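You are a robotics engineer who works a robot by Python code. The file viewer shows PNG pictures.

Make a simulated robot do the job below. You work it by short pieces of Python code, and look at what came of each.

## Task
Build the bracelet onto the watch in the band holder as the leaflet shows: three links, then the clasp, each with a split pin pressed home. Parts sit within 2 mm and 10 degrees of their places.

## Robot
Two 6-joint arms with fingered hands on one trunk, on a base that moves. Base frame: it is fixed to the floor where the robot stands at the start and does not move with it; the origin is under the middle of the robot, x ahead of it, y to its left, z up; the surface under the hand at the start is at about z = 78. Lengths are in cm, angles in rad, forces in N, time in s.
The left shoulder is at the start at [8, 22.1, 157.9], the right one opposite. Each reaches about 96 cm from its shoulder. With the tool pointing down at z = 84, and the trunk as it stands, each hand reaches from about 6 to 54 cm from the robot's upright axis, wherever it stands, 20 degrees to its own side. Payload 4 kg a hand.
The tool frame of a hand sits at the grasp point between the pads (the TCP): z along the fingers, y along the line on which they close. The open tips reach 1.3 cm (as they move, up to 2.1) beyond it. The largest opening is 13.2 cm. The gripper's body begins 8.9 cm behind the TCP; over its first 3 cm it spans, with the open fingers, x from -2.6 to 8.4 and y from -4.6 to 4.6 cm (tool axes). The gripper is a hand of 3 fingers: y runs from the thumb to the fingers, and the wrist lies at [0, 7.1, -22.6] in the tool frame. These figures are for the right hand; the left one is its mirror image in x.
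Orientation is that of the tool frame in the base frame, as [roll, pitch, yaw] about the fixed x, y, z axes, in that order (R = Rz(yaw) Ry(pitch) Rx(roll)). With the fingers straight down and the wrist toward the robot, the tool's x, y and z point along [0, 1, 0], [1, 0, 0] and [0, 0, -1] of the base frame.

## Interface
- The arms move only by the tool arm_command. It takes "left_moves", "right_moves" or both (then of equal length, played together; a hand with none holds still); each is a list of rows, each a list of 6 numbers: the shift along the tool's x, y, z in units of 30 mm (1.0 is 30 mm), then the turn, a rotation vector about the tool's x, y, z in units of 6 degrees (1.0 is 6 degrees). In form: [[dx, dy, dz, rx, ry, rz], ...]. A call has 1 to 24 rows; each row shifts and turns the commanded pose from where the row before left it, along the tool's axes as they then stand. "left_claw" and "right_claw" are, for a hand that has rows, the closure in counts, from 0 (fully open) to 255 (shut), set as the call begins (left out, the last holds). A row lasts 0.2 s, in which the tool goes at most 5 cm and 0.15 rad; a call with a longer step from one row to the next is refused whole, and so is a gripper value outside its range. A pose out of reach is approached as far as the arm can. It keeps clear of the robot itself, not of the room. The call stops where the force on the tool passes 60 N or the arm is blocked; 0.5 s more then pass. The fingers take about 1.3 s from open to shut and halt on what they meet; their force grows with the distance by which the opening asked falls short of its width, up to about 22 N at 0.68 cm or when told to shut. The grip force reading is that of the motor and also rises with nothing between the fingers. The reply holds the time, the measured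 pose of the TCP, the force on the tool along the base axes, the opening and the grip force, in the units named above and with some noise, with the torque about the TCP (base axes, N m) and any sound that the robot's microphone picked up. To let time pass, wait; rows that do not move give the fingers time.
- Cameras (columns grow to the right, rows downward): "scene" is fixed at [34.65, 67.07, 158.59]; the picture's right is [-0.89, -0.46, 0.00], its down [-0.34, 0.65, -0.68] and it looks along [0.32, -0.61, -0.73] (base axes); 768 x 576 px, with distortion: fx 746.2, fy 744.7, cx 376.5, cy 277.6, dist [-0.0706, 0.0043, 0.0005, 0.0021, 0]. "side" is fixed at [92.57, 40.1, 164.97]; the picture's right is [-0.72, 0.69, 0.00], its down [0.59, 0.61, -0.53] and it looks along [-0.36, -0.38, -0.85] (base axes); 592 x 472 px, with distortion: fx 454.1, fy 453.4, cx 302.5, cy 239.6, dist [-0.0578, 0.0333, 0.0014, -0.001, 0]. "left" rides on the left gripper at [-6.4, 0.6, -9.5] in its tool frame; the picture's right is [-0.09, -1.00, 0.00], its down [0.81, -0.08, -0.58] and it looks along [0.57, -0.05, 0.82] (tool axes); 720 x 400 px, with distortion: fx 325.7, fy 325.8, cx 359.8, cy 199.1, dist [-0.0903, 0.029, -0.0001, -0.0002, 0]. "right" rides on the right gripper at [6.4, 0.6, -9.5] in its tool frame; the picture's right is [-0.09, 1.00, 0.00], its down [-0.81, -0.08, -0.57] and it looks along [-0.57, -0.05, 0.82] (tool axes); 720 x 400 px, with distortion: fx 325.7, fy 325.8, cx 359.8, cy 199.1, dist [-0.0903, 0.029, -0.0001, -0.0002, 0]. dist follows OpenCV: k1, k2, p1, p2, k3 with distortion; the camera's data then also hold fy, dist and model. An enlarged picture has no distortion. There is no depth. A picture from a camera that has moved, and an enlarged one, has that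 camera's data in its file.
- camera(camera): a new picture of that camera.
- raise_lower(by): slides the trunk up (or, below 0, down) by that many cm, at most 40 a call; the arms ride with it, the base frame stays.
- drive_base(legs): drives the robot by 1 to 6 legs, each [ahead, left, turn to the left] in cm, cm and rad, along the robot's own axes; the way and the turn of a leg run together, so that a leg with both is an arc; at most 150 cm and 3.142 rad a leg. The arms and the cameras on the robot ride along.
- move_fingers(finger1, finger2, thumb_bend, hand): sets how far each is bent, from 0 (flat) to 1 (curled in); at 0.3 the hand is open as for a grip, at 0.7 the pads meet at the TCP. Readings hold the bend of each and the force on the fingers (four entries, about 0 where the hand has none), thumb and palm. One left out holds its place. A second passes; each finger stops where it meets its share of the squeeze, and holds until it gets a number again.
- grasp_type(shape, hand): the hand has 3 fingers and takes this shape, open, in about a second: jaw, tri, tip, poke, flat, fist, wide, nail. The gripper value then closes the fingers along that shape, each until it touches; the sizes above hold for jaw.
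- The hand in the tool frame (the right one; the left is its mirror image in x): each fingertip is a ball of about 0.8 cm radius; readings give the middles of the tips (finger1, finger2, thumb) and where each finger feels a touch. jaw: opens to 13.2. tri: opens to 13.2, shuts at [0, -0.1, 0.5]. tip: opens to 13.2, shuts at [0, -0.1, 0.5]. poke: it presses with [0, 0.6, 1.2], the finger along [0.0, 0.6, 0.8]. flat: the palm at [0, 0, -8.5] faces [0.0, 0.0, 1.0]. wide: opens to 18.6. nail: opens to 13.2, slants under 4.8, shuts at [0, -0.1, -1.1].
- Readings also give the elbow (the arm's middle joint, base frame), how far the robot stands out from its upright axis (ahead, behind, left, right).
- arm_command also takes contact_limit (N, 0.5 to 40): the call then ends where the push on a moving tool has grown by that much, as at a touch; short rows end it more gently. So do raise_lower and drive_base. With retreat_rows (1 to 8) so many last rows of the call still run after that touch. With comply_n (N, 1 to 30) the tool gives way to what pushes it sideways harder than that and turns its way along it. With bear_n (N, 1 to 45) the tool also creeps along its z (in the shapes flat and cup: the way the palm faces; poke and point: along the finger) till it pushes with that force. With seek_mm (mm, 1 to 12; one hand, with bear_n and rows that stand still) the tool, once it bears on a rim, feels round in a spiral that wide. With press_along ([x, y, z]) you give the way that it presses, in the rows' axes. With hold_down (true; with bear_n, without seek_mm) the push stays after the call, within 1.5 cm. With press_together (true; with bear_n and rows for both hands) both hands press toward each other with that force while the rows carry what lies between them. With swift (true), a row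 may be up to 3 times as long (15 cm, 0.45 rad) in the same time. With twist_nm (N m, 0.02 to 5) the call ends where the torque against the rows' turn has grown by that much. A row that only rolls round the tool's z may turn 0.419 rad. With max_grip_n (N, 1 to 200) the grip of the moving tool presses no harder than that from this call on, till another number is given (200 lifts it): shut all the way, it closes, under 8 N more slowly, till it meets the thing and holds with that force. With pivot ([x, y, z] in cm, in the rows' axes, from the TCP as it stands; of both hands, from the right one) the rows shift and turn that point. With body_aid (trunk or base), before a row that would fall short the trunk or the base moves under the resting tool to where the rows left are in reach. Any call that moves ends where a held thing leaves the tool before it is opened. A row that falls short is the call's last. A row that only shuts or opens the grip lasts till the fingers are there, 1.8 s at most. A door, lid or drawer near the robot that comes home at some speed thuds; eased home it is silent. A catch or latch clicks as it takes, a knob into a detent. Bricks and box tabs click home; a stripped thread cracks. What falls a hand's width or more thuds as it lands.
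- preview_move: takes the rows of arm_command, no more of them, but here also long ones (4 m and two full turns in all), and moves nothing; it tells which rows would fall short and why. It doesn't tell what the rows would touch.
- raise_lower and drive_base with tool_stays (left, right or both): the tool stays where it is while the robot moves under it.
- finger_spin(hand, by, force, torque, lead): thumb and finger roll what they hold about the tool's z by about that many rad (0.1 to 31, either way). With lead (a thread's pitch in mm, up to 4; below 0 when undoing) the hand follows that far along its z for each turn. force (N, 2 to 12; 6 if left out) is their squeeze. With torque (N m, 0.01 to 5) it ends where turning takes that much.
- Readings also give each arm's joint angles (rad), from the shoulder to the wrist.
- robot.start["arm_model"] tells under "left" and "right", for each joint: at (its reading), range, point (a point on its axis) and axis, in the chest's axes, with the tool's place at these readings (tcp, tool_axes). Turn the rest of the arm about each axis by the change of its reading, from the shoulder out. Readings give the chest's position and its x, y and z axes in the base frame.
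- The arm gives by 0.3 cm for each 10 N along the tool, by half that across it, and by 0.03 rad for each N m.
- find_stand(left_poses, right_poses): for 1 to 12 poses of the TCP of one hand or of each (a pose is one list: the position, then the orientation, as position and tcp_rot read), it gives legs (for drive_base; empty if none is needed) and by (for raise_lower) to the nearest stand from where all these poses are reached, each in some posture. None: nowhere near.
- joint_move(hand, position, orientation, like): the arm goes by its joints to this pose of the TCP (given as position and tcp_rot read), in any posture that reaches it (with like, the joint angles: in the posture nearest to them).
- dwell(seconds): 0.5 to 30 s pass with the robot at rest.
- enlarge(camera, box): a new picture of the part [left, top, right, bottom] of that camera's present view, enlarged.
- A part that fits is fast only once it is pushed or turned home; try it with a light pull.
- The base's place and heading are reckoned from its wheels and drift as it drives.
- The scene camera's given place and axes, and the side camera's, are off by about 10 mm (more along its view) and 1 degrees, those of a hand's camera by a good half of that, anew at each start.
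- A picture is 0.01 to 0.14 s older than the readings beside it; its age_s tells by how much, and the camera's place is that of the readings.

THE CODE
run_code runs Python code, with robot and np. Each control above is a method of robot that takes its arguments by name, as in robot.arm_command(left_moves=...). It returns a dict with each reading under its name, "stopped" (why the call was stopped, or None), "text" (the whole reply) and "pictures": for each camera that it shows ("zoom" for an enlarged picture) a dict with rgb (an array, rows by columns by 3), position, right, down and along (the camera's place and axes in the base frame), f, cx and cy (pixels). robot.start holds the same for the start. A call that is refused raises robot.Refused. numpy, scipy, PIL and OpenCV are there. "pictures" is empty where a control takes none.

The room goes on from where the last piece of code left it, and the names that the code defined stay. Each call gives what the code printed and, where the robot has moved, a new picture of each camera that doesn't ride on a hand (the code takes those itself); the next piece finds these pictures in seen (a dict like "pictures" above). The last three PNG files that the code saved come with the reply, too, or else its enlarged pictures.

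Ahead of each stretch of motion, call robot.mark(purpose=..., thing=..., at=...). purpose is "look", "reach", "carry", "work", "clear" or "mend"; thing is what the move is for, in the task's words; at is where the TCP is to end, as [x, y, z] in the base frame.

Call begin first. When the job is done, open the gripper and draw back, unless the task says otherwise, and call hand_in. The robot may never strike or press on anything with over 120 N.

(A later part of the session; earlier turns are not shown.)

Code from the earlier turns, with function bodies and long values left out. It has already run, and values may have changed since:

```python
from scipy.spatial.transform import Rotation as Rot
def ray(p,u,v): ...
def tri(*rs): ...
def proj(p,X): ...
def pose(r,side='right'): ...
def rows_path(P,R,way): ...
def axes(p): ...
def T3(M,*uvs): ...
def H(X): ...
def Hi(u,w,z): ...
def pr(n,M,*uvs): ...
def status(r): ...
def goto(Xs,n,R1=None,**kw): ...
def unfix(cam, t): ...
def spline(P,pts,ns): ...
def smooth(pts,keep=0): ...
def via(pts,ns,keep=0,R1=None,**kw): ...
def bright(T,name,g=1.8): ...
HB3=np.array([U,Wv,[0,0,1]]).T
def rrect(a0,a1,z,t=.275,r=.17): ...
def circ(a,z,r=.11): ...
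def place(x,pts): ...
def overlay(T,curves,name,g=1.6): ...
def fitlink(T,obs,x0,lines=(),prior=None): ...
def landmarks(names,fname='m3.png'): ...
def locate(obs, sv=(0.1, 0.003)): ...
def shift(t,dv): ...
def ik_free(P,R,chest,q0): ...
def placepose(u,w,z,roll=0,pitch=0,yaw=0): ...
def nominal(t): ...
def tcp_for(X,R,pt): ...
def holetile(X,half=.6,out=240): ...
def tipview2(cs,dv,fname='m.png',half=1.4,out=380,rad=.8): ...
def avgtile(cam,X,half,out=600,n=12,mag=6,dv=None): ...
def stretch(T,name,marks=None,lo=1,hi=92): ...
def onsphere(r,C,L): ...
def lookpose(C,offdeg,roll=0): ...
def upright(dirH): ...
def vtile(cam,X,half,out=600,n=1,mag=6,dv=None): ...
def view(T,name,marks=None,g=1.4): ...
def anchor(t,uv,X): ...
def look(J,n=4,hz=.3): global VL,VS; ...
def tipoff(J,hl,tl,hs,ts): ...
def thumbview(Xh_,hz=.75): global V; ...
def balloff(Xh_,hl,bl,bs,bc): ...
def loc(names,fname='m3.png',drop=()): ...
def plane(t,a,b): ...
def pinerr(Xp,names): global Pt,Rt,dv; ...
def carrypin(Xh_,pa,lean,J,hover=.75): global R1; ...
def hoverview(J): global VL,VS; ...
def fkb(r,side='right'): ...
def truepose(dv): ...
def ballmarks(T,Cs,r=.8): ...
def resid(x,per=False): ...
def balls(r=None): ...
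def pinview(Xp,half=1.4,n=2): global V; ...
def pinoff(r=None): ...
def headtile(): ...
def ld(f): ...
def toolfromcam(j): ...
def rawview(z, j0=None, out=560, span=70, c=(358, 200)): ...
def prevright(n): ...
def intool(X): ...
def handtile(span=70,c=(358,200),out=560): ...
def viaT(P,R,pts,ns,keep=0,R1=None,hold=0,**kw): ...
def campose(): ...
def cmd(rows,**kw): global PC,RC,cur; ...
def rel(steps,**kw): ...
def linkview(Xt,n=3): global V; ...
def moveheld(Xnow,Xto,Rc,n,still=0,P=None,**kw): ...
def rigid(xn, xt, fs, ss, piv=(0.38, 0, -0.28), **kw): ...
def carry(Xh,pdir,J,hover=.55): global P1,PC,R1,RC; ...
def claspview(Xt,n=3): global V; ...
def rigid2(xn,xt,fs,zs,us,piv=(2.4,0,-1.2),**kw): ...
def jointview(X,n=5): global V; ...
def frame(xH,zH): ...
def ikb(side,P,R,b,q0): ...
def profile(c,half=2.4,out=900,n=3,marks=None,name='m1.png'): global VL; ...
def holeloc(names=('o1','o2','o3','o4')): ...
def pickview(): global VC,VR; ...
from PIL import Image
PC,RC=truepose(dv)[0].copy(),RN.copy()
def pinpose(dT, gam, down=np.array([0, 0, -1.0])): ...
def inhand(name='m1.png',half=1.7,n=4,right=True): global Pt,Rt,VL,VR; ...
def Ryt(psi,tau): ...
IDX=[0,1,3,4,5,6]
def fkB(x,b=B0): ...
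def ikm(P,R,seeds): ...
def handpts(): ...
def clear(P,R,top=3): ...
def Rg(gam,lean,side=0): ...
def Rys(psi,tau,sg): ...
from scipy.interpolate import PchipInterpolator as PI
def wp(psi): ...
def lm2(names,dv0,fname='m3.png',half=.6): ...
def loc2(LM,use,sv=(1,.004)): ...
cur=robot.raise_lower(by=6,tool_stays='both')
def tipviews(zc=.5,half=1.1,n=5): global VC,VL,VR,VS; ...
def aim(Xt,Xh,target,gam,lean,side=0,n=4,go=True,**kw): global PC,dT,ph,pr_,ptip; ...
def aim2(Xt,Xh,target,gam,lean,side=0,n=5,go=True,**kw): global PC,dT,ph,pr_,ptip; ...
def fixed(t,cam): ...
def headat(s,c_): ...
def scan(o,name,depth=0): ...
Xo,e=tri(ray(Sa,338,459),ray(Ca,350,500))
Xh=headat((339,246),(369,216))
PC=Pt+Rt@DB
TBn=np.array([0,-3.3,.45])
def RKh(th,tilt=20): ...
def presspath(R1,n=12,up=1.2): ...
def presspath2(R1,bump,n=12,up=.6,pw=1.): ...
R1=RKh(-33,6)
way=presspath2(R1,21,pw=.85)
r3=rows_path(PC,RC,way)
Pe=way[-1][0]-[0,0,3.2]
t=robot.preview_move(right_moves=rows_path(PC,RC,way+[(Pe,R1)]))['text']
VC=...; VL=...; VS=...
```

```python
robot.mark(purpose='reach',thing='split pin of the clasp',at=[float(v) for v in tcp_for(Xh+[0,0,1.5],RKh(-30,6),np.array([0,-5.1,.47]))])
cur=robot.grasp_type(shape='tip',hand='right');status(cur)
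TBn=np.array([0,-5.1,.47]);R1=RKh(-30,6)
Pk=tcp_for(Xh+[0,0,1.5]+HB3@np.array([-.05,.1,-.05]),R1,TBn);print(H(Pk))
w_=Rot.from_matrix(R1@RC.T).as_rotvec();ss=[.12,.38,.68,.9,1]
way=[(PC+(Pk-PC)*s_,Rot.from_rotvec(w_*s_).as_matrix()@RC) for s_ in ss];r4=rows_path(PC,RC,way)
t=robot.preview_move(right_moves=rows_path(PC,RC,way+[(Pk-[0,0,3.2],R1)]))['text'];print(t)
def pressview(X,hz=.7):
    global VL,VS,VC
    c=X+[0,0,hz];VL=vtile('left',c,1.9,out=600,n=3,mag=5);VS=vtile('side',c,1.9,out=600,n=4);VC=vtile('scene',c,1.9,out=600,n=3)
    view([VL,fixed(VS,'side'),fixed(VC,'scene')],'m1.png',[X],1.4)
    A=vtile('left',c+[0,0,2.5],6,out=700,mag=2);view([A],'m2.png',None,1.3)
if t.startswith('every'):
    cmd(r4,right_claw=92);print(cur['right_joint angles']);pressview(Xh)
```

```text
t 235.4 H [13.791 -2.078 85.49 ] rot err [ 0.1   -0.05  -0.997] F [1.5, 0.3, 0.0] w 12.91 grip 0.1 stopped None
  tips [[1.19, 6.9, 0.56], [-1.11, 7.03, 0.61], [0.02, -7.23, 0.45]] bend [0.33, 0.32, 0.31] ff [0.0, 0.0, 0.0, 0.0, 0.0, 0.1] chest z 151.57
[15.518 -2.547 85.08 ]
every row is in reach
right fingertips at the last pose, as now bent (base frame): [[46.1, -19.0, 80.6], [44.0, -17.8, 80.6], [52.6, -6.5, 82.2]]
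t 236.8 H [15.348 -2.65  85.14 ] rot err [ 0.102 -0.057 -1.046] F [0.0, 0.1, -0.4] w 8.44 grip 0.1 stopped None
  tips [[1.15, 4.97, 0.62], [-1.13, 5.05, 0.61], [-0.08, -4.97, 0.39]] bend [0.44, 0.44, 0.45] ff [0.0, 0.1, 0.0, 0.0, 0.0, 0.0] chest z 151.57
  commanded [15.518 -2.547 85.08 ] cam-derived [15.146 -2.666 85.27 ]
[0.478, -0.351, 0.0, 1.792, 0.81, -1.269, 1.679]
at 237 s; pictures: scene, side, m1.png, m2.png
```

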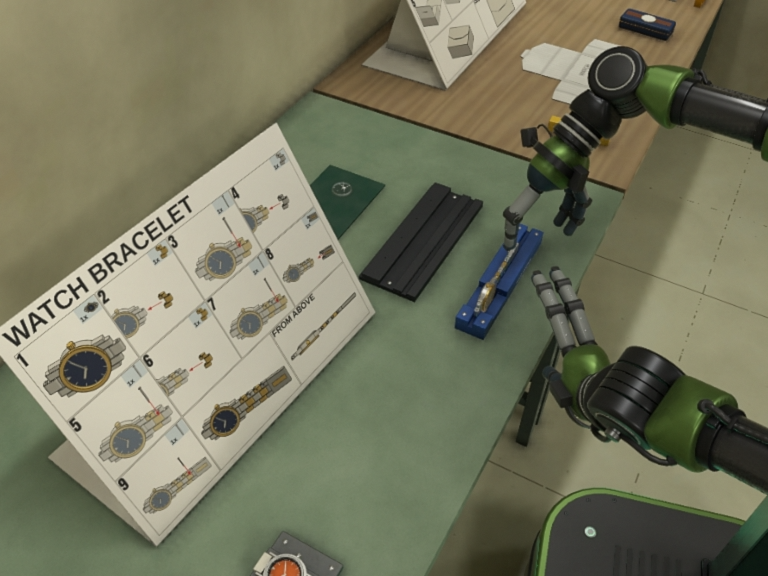

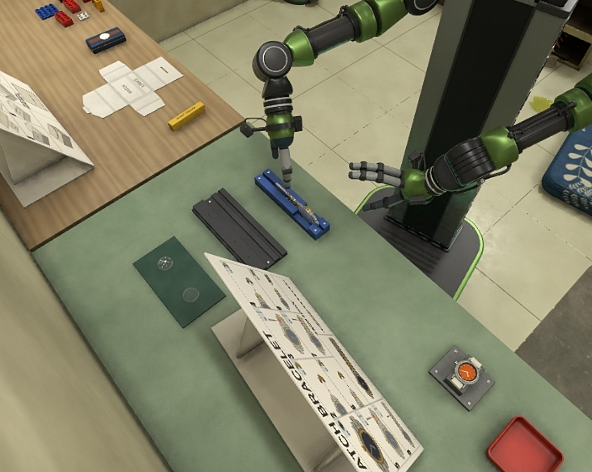

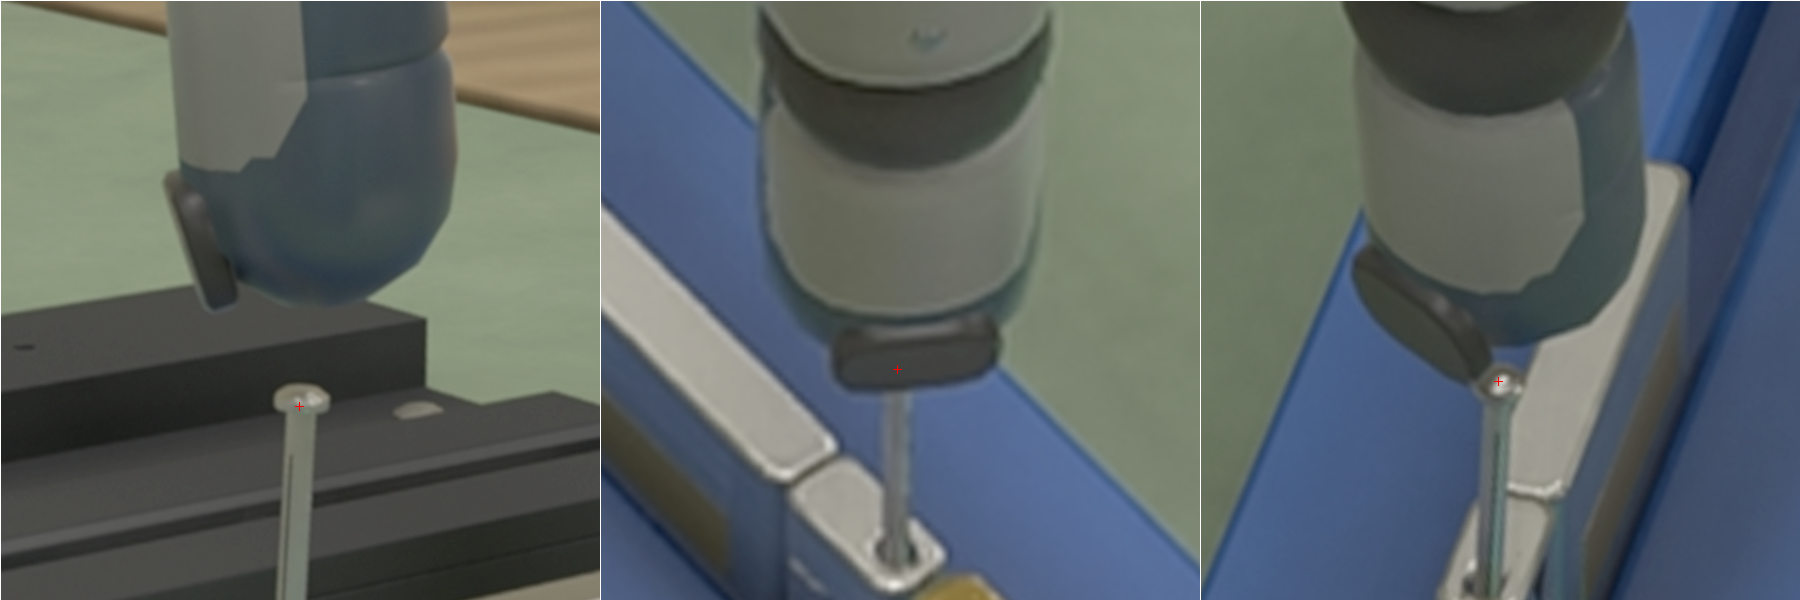

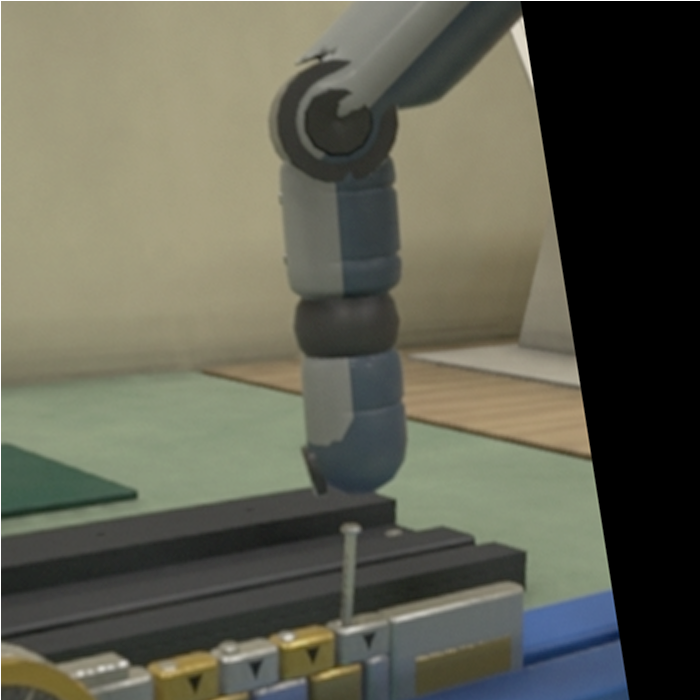

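```python
La=anchor(VL,(301,399),Xh)
C,e=tri(ray(La,321,171),ray(fixed(VS,'side'),303,212),ray(fixed(VC,'scene'),305,208));print('ball-head',HB3.T@(C-Xh),np.round(e,2),'ball-hole',HB3.T@(C-Xo))
TBm=RC.T@(C-PC);print(TBm)
R1=RKh(-30,11)
Pk=tcp_for(Xh+[0,0,1.0],R1,TBm)
print(robot.preview_move(right_moves=rows_path(PC,RC,[(Pk,R1),(Pk-[0,0,2.8],R1)]))['text'],ikm(Pk,R1,[np.array(cur['right_joint angles'])[IDX]]),ikm(PC,RC,[np.array(cur['right_joint angles'])[IDX]]))
```

```text
ball-head [ 0.063 -0.069  1.482] [0.03 0.02 0.04] ball-hole [ 0.142 -0.141  3.246]
[-0.09  -4.922  0.419]
every row is in reach
right fingertips at the last pose, as now bent (base frame): [[47.3, -17.2, 79.9], [45.2, -16.0, 79.9], [51.5, -8.3, 82.0]] ([0.54, -0.34, 1.72, 0.91, -1.27, 1.57], 0.0, [12.0, -11.0, 115.0]) ([0.47, -0.34, 1.77, 0.8, -1.26, 1.69], 0.0, [12.0, -12.0, 115.0])
at 237 s; pictures: scene, side
```

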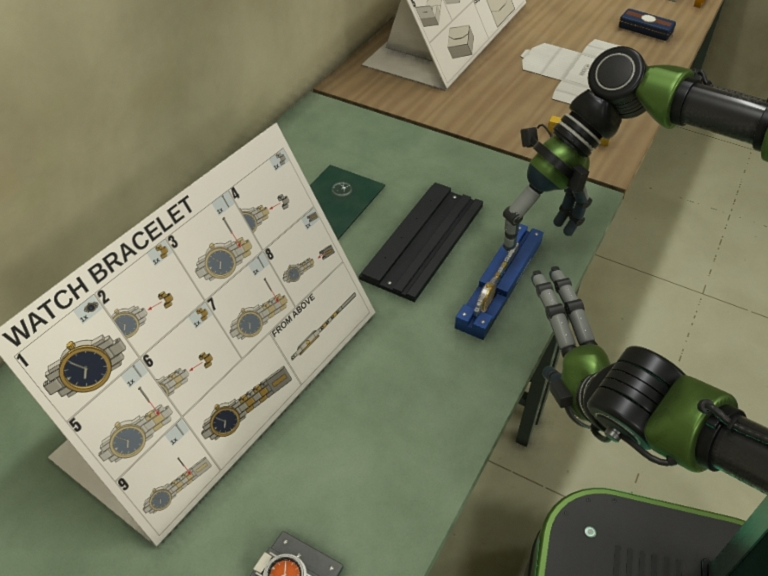

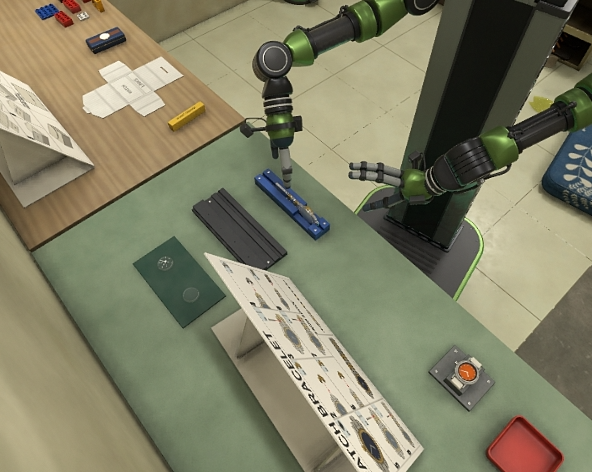

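```python
robot.mark(purpose='work',thing='split pin of the clasp, pressed home',at=[float(v) for v in PC-[0,0,3.3]])
way=[]
for tl,du,dw,dz in ((7.5,-.03,.04,-.15),(10,-.05,.08,-.32),(11,-.05,.09,-.55),(11,-.05,.09,-.8),(11,-.05,.1,-1.05),(11,-.05,.1,-1.3),(11,-.05,.1,-1.5)):
    R=RKh(-30,tl);way.append((tcp_for(C+HB3@np.array([du,dw,dz]),R,TBm),R))
cmd(rows_path(PC,RC,way),contact_limit=9)
print([l for l in cur['text'].split('\n') if 'heard' in l or 'sound' in l or 'stop' in l])
pressview(Xo+[0,0,.8],.5)
```

```text
t 238.6 H [15.275 -2.593 83.29 ] rot err [ 0.176 -0.103 -1.045] F [0.3, -0.8, 2.0] w 8.6 grip 0.1 stopped None
  tips [[1.15, 4.97, 0.62], [-1.13, 5.05, 0.61], [-0.02, -5.15, 0.34]] bend [0.44, 0.44, 0.44] ff [0.1, 0.0, 0.1, 0.0, 2.0, 0.0] chest z 151.57
   right_touch [None, None, [-0.04, -5.12, 1.23]]
  commanded [15.444 -2.434 83.15 ] cam-derived [15.145 -2.698 83.232]
[]
at 239 s; pictures: scene, side, m1.png, m2.png
```

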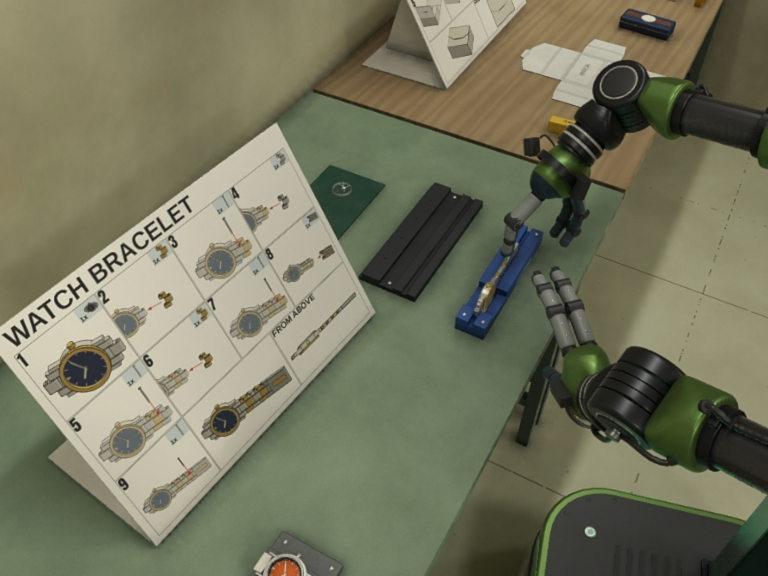

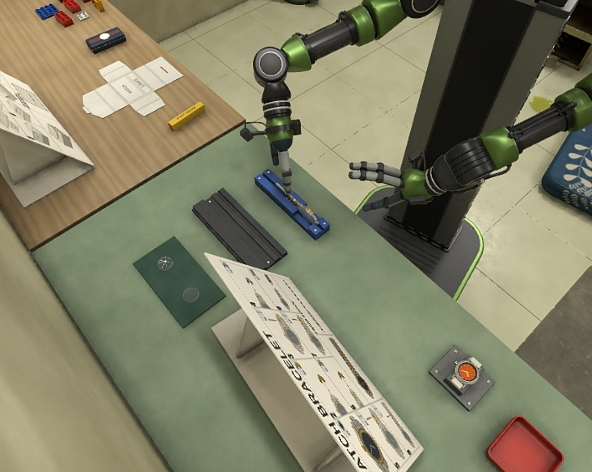

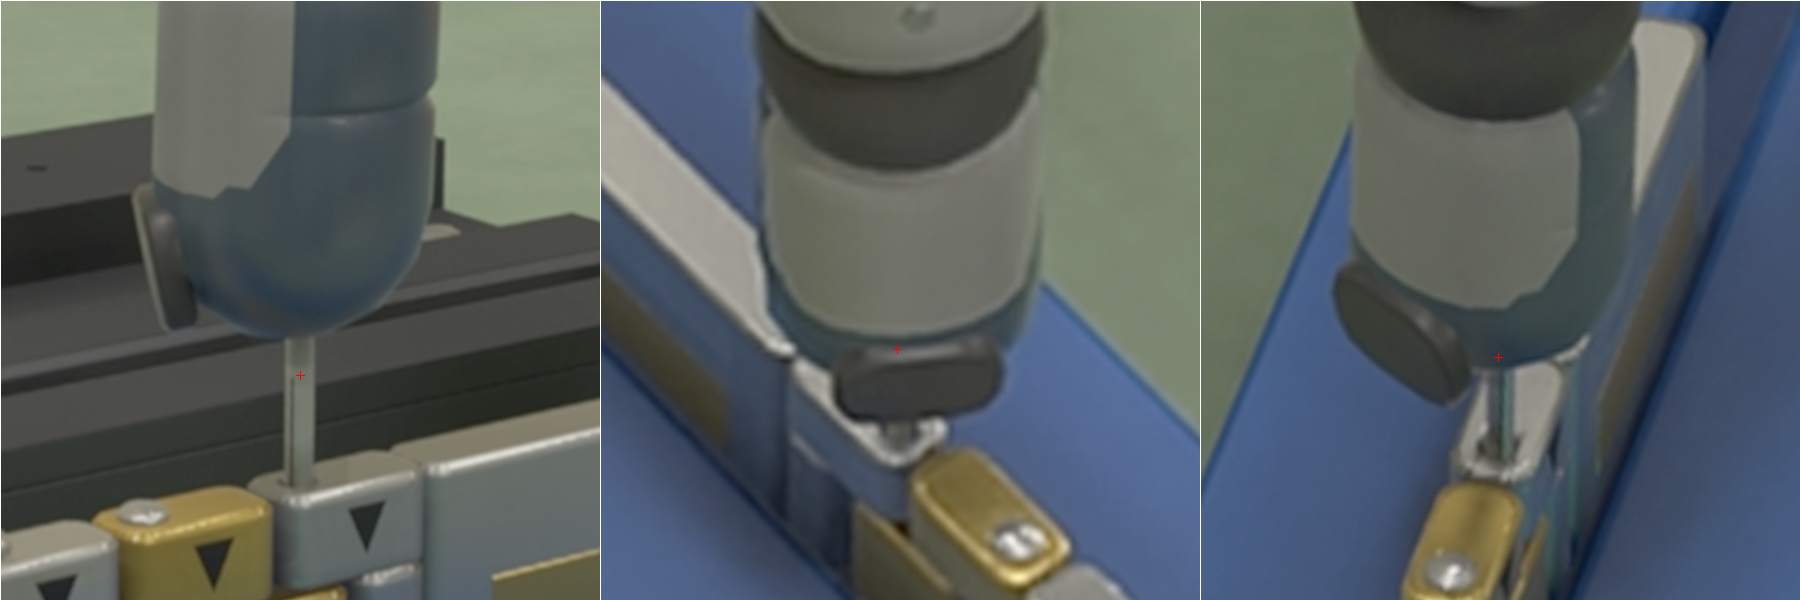

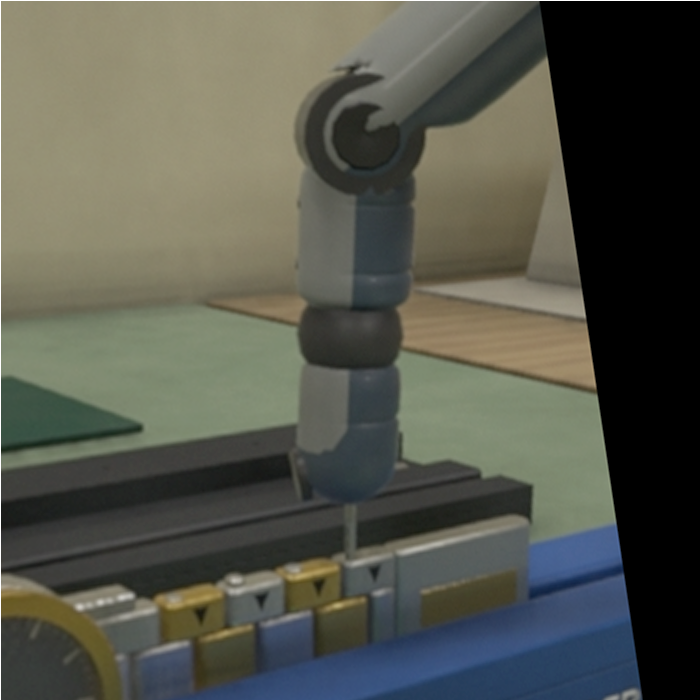

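```python
rel([(.02,-.01,-.25),(.02,-.01,-.25),(.02,-.01,-.25),(.02,-.02,-.2),(.04,-.02,-.2),(.05,-.03,-.2),(.06,-.04,-.15),(.06,-.04,-.15)],contact_limit=9)
print([l for l in cur['text'].split('\n') if 'heard' in l or 'sound' in l or 'stop' in l])
pressview(Xo,.5)
```

```text
t 241.0 H [15.335 -2.6   82.25 ] rot err [ 0.192 -0.11  -1.045] F [-0.5, 0.6, 4.7] w 8.51 grip 0.1 stopped stopped in row 8 (right hand): the force on the tool changed by as much as was asked; the commanded pose now lies on the row's line, as far along as the tool got
  tips [[1.15, 4.97, 0.62], [-1.13, 5.05, 0.61], [0.01, -5.03, 0.5]] bend [0.44, 0.44, 0.44] ff [0.0, 0.0, 0.1, 0.1, 5.1, 0.0] chest z 151.56
   right_touch [None, None, [-0.15, -5.04, 1.29]]
   heard snap
  commanded [15.335 -2.6   82.25 ] cam-derived [15.316 -2.761 82.281]
['heard: snap', "stopped in row 8 (right hand): the force on the tool changed by as much as was asked; the commanded pose now lies on the row's line, as far along as the tool got"]
at 241 s; pictures: scene, side, m1.png, m2.png
```

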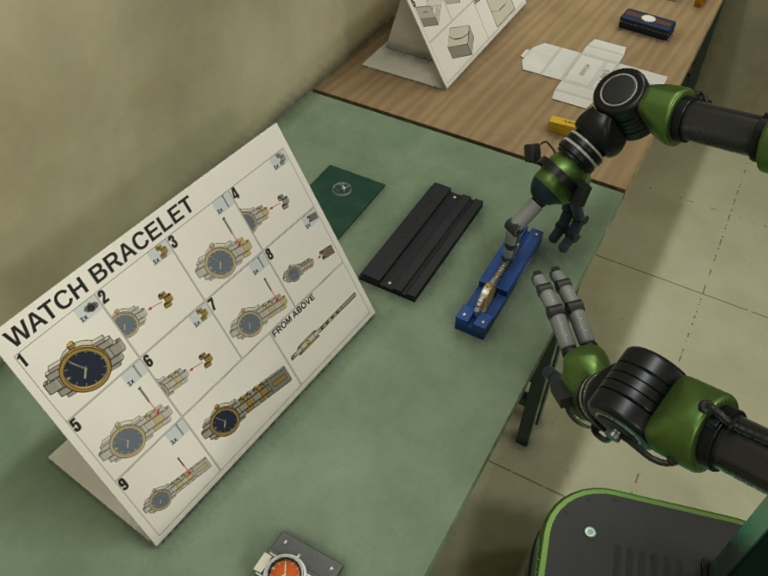

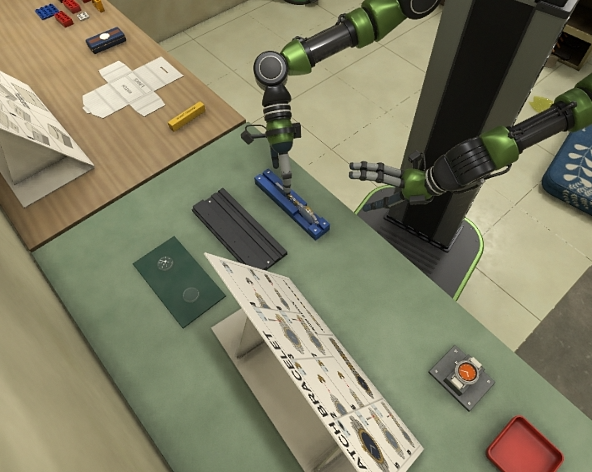

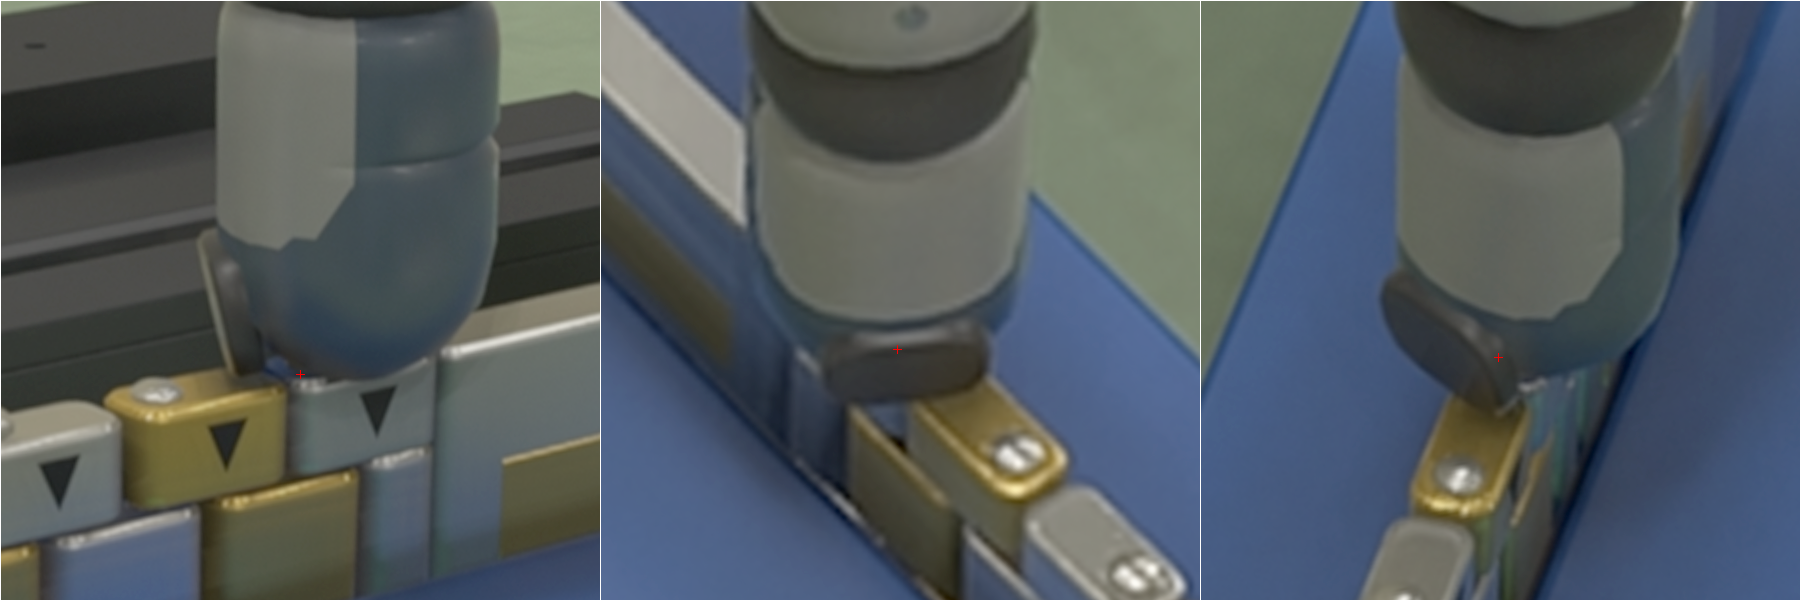

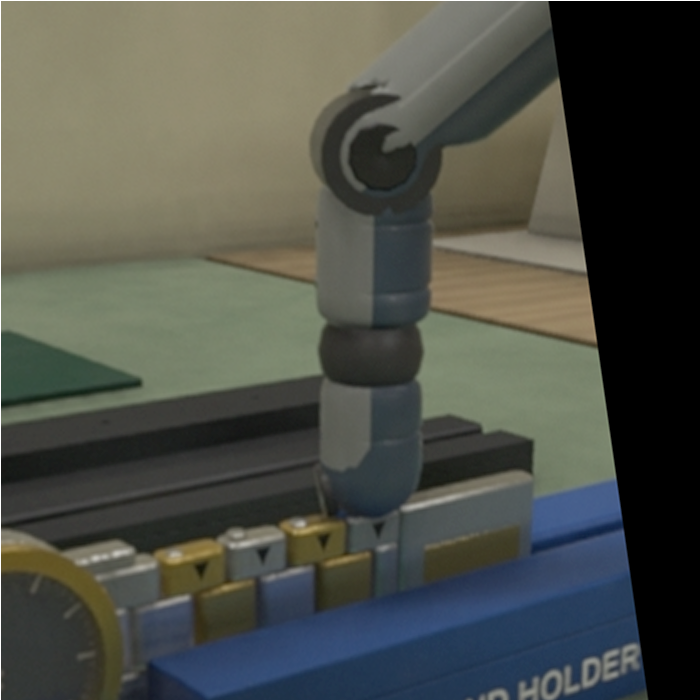

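```python
PC,RC=pose(cur)
steps=[(0,0,.5),(0,0,1.2),(.4,.1,1.9),(1.4,.4,2.4),(2.4,.7,2.4),(3,.8,2.),(2.8,.6,1.4),(1.8,.3,.8),(.7,.1,.3)]
rows=[[float(v) for v in np.r_[RC.T@(HB3@np.array(s,float))/3,0,0,0]] for s in steps]
t=robot.preview_move(right_moves=rows)['text'];print(t)
if t.startswith('every'):
    robot.mark(purpose='clear',thing='finished bracelet',at=[float(v) for v in PC+HB3@np.sum(steps,0)])
    cmd(rows[:2]);cmd(rows[2:],right_claw=0)
    print([l for l in cur['text'].split('\n') if 'heard' in l])
    c=Hi(9.3,0,81.5)
    A=vtile('left',c,3.3,out=1100,n=4,mag=4);view([A],'m1.png',None,1.3)
    B=vtile('side',Hi(8,0,81.5),8,out=750,n=4,mag=4);D=vtile('scene',Hi(8,0,81.5),8,out=750,n=3,mag=4);view([B,D],'m2.png',None,1.3)
```

```text
every row is in reach
right fingertips at the last pose, as now bent (base frame): [[49.8, -29.8, 93.5], [47.8, -28.5, 93.5], [54.0, -21.0, 95.6]]
t 242.3 H [15.266 -2.623 83.6  ] rot err [ 0.173 -0.097 -1.045] F [-0.4, -0.1, -0.9] w 8.47 grip 0.0 stopped None
  tips [[1.15, 4.97, 0.62], [-1.13, 5.05, 0.61], [-0.04, -5.04, 0.46]] bend [0.44, 0.44, 0.45] ff [0.0, 0.0, 0.0, 0.0, 0.1, 0.0] chest z 151.56
  commanded [15.335 -2.6   83.95 ] cam-derived [15.289 -2.68  83.664]
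t 244.2 H [27.703  0.454 94.92 ] rot err [ 0.174 -0.099 -1.044] F [0.3, 0.0, -0.1] w 13.15 grip 0.1 stopped None
  tips [[1.24, 7.34, 0.46], [-1.24, 7.38, 0.48], [-0.02, -7.46, 0.54]] bend [0.3, 0.3, 0.27] ff [0.1, 0.0, 0.1, 0.0, 0.1, 0.1] chest z 151.47
  commanded [27.835  0.4   95.15 ] cam-derived [27.574  0.326 94.952]
[]
at 244 s; pictures: scene, side, m1.png, m2.png
```

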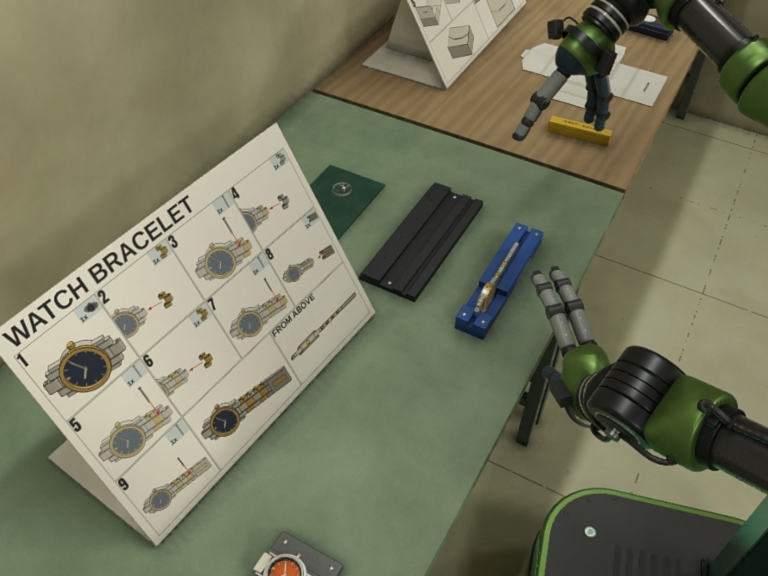

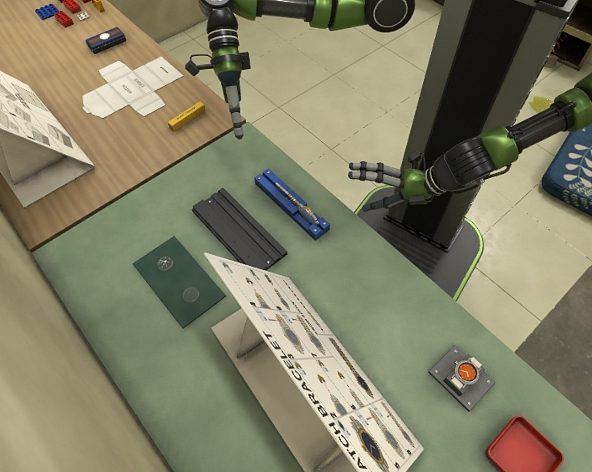

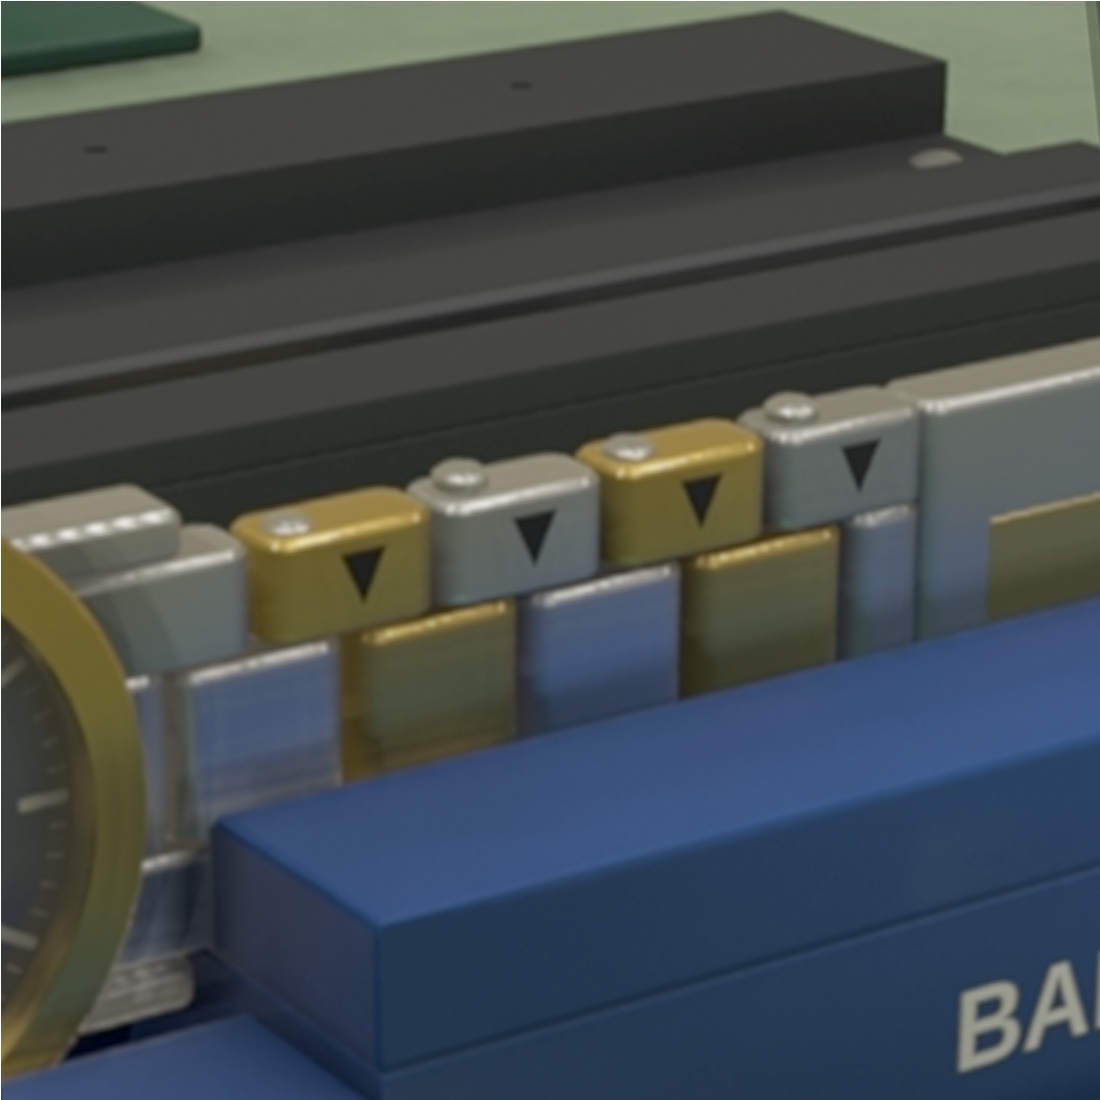

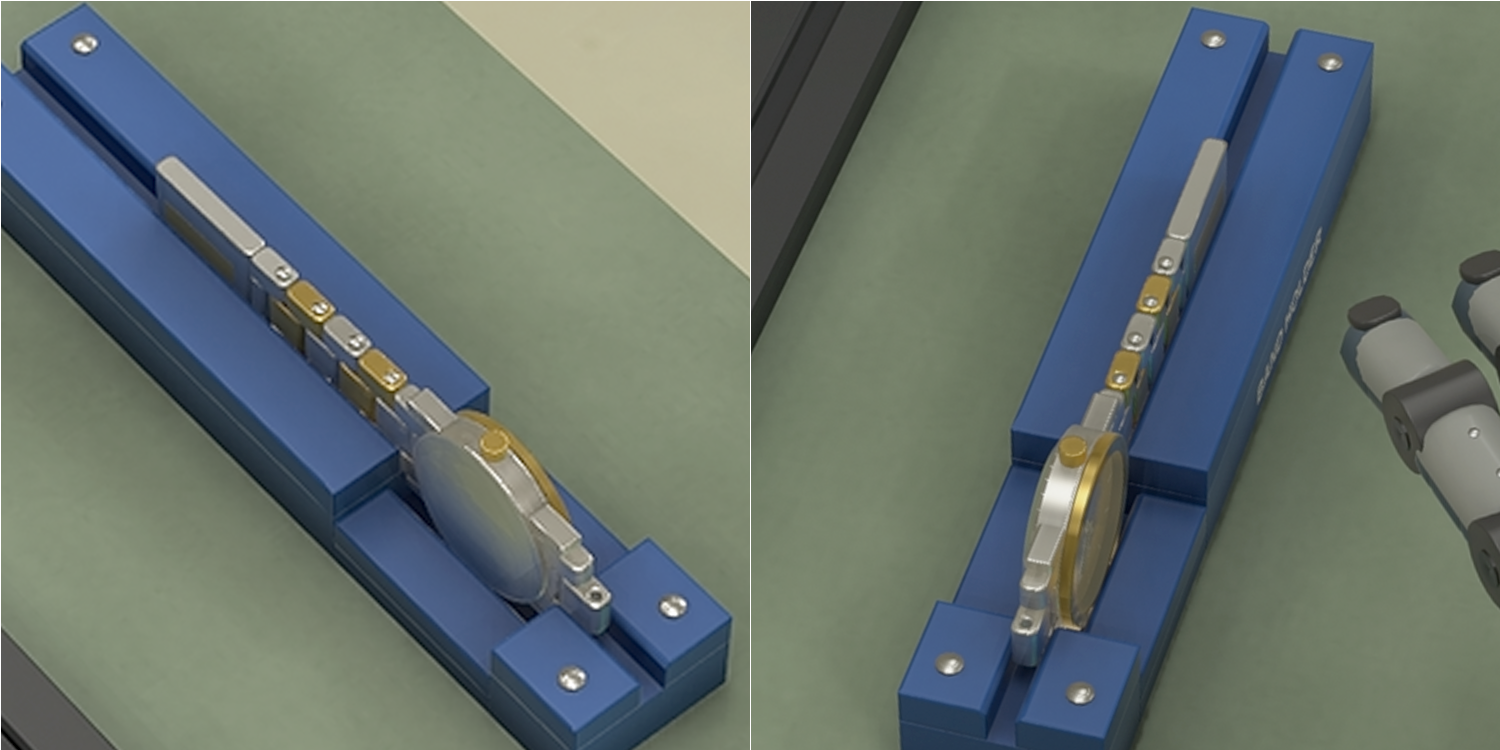

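```python
T=[vtile('left',Hi(u_,-.03,81.95),.75,out=400,n=6) for u_ in (7.44,8.63,9.82,11.02)]
view(T,'m1.png',None,1.3)
z=robot.enlarge(camera='scene',box=[0,130,390,545])['pictures']['zoom'];Image.fromarray(np.asarray(z['rgb']).astype(np.uint8)).resize((int(z['rgb'].shape[1]*1.6),int(z['rgb'].shape[0]*1.6))).save('m2.png')
A=vtile('left',Hi(9,0,81.5),7,out=1000,n=2,mag=2);view([A],'m3.png',None,1.3)
```

```text
at 244 s; pictures: m1.png, m2.png, m3.png
```

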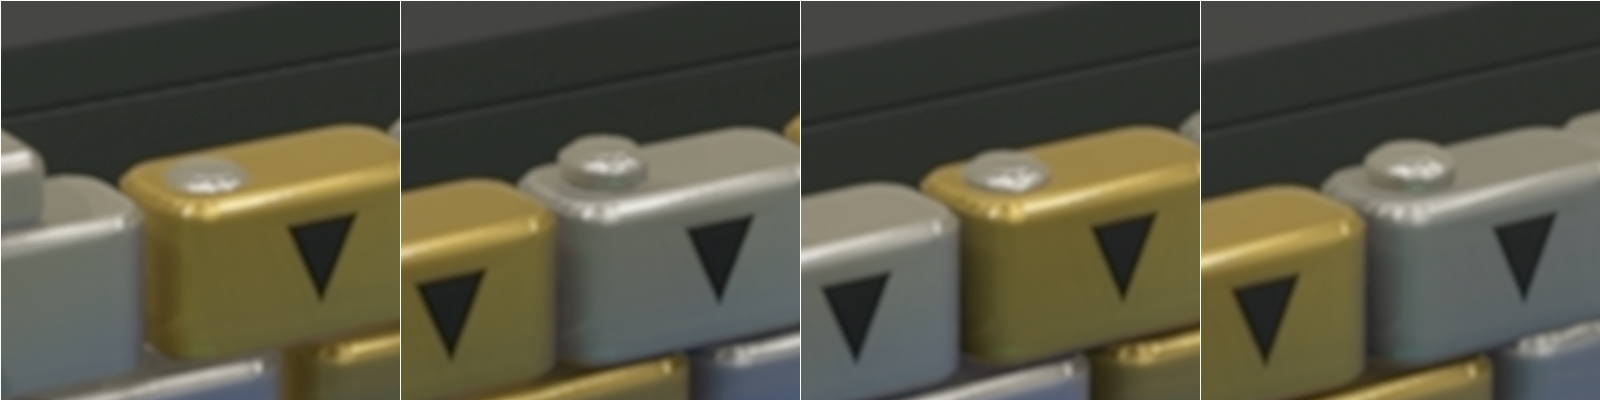

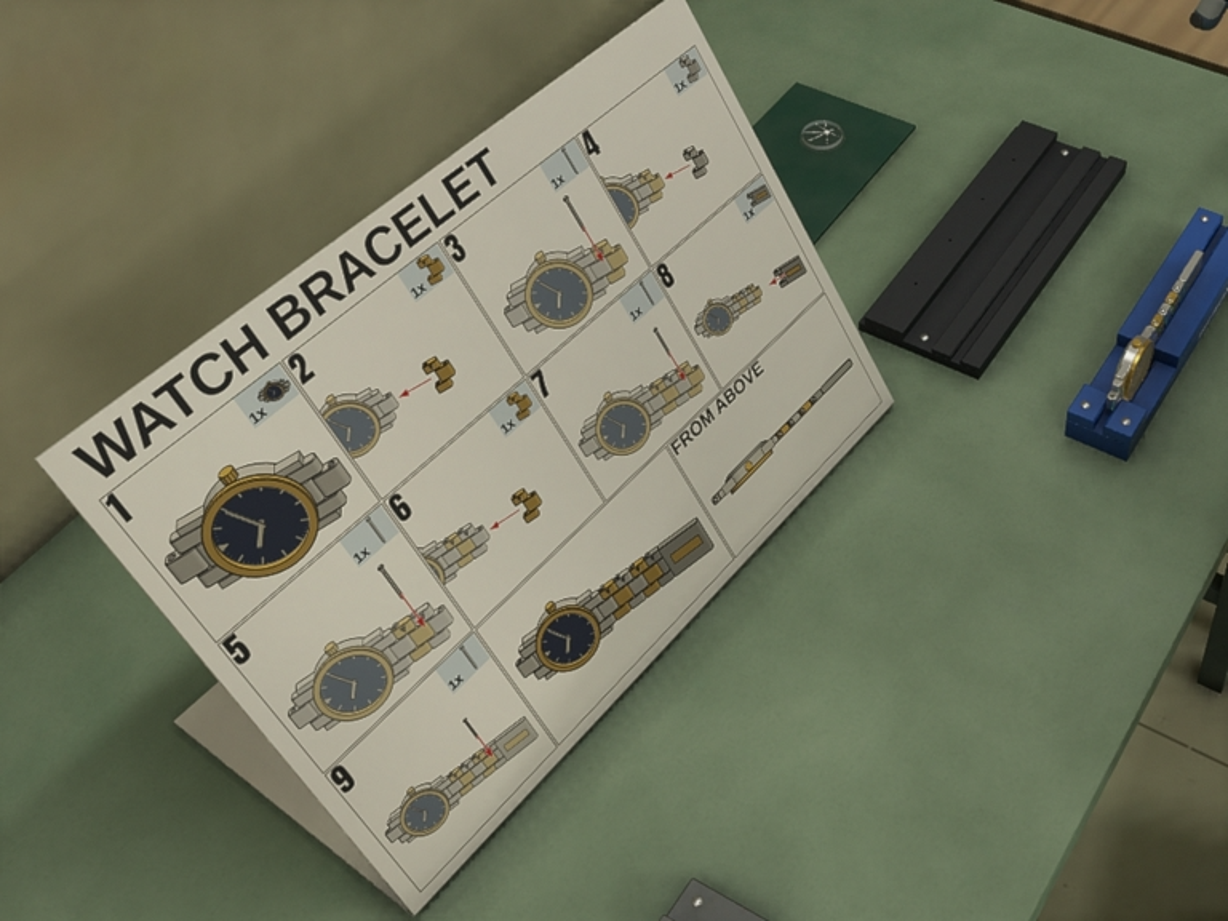

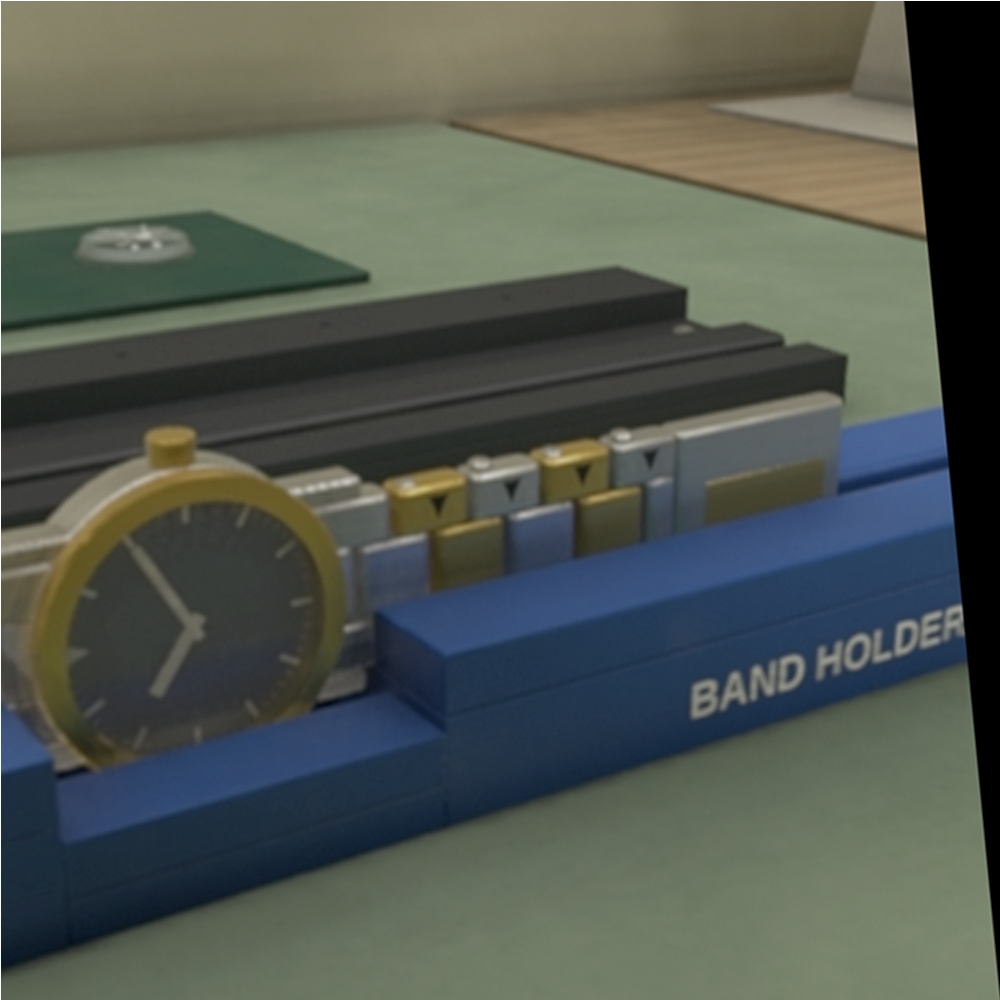

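```python
Pl,Rl=pose(cur,'left')
steps=[(-.2,-.1,.8),(-1,-.3,1.8),(-2.2,-.4,2.4),(-2.8,-.3,2.4),(-2.6,-.1,1.8),(-1.6,0,.9),(-.6,0,.3)]
rows=[[float(v) for v in np.r_[Rl.T@(HB3@np.array(s,float))/3,0,0,0]] for s in steps]
t=robot.preview_move(left_moves=rows)['text'];print(t)
if t.startswith('every'):
    robot.mark(purpose='clear',thing='finished bracelet',at=[float(v) for v in Pl+HB3@np.sum(steps,0)])
    cur=robot.arm_command(left_moves=rows,left_claw=0);print(cur['stopped'],cur['left_position'],cur['left_width'],cur['right_width'],[l for l in cur['text'].split('\n') if 'heard' in l])
VS=vtile('side',Hi(9.5,0,82),3.2,out=800,n=6);VC=vtile('scene',Hi(9.5,0,82),3.2,out=800,n=4);view([VS,VC],'m1.png',None,1.2)
for cam,t_ in (('side',VS),('scene',VC)): print(cam,[proj(fixed(t_,cam),Hi(u_,-.03,81.99)).round() for u_ in (7.44,8.63,9.82,11.01)])
```

```text
every row is in reach
left fingertips at the last pose, as now bent (base frame): [[41.8, 13.8, 103.8], [43.6, 15.3, 103.6], [39.1, 17.1, 89.6]]
None [40.6, 16.15, 96.92] 13.2 13.15 []
side [array([564., 561.]), array([469., 468.]), array([375., 375.]), array([283., 283.])]
scene [array([330., 580.]), array([372., 477.]), array([414., 376.]), array([454., 276.])]
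at 246 s; pictures: scene, side, m1.png
```

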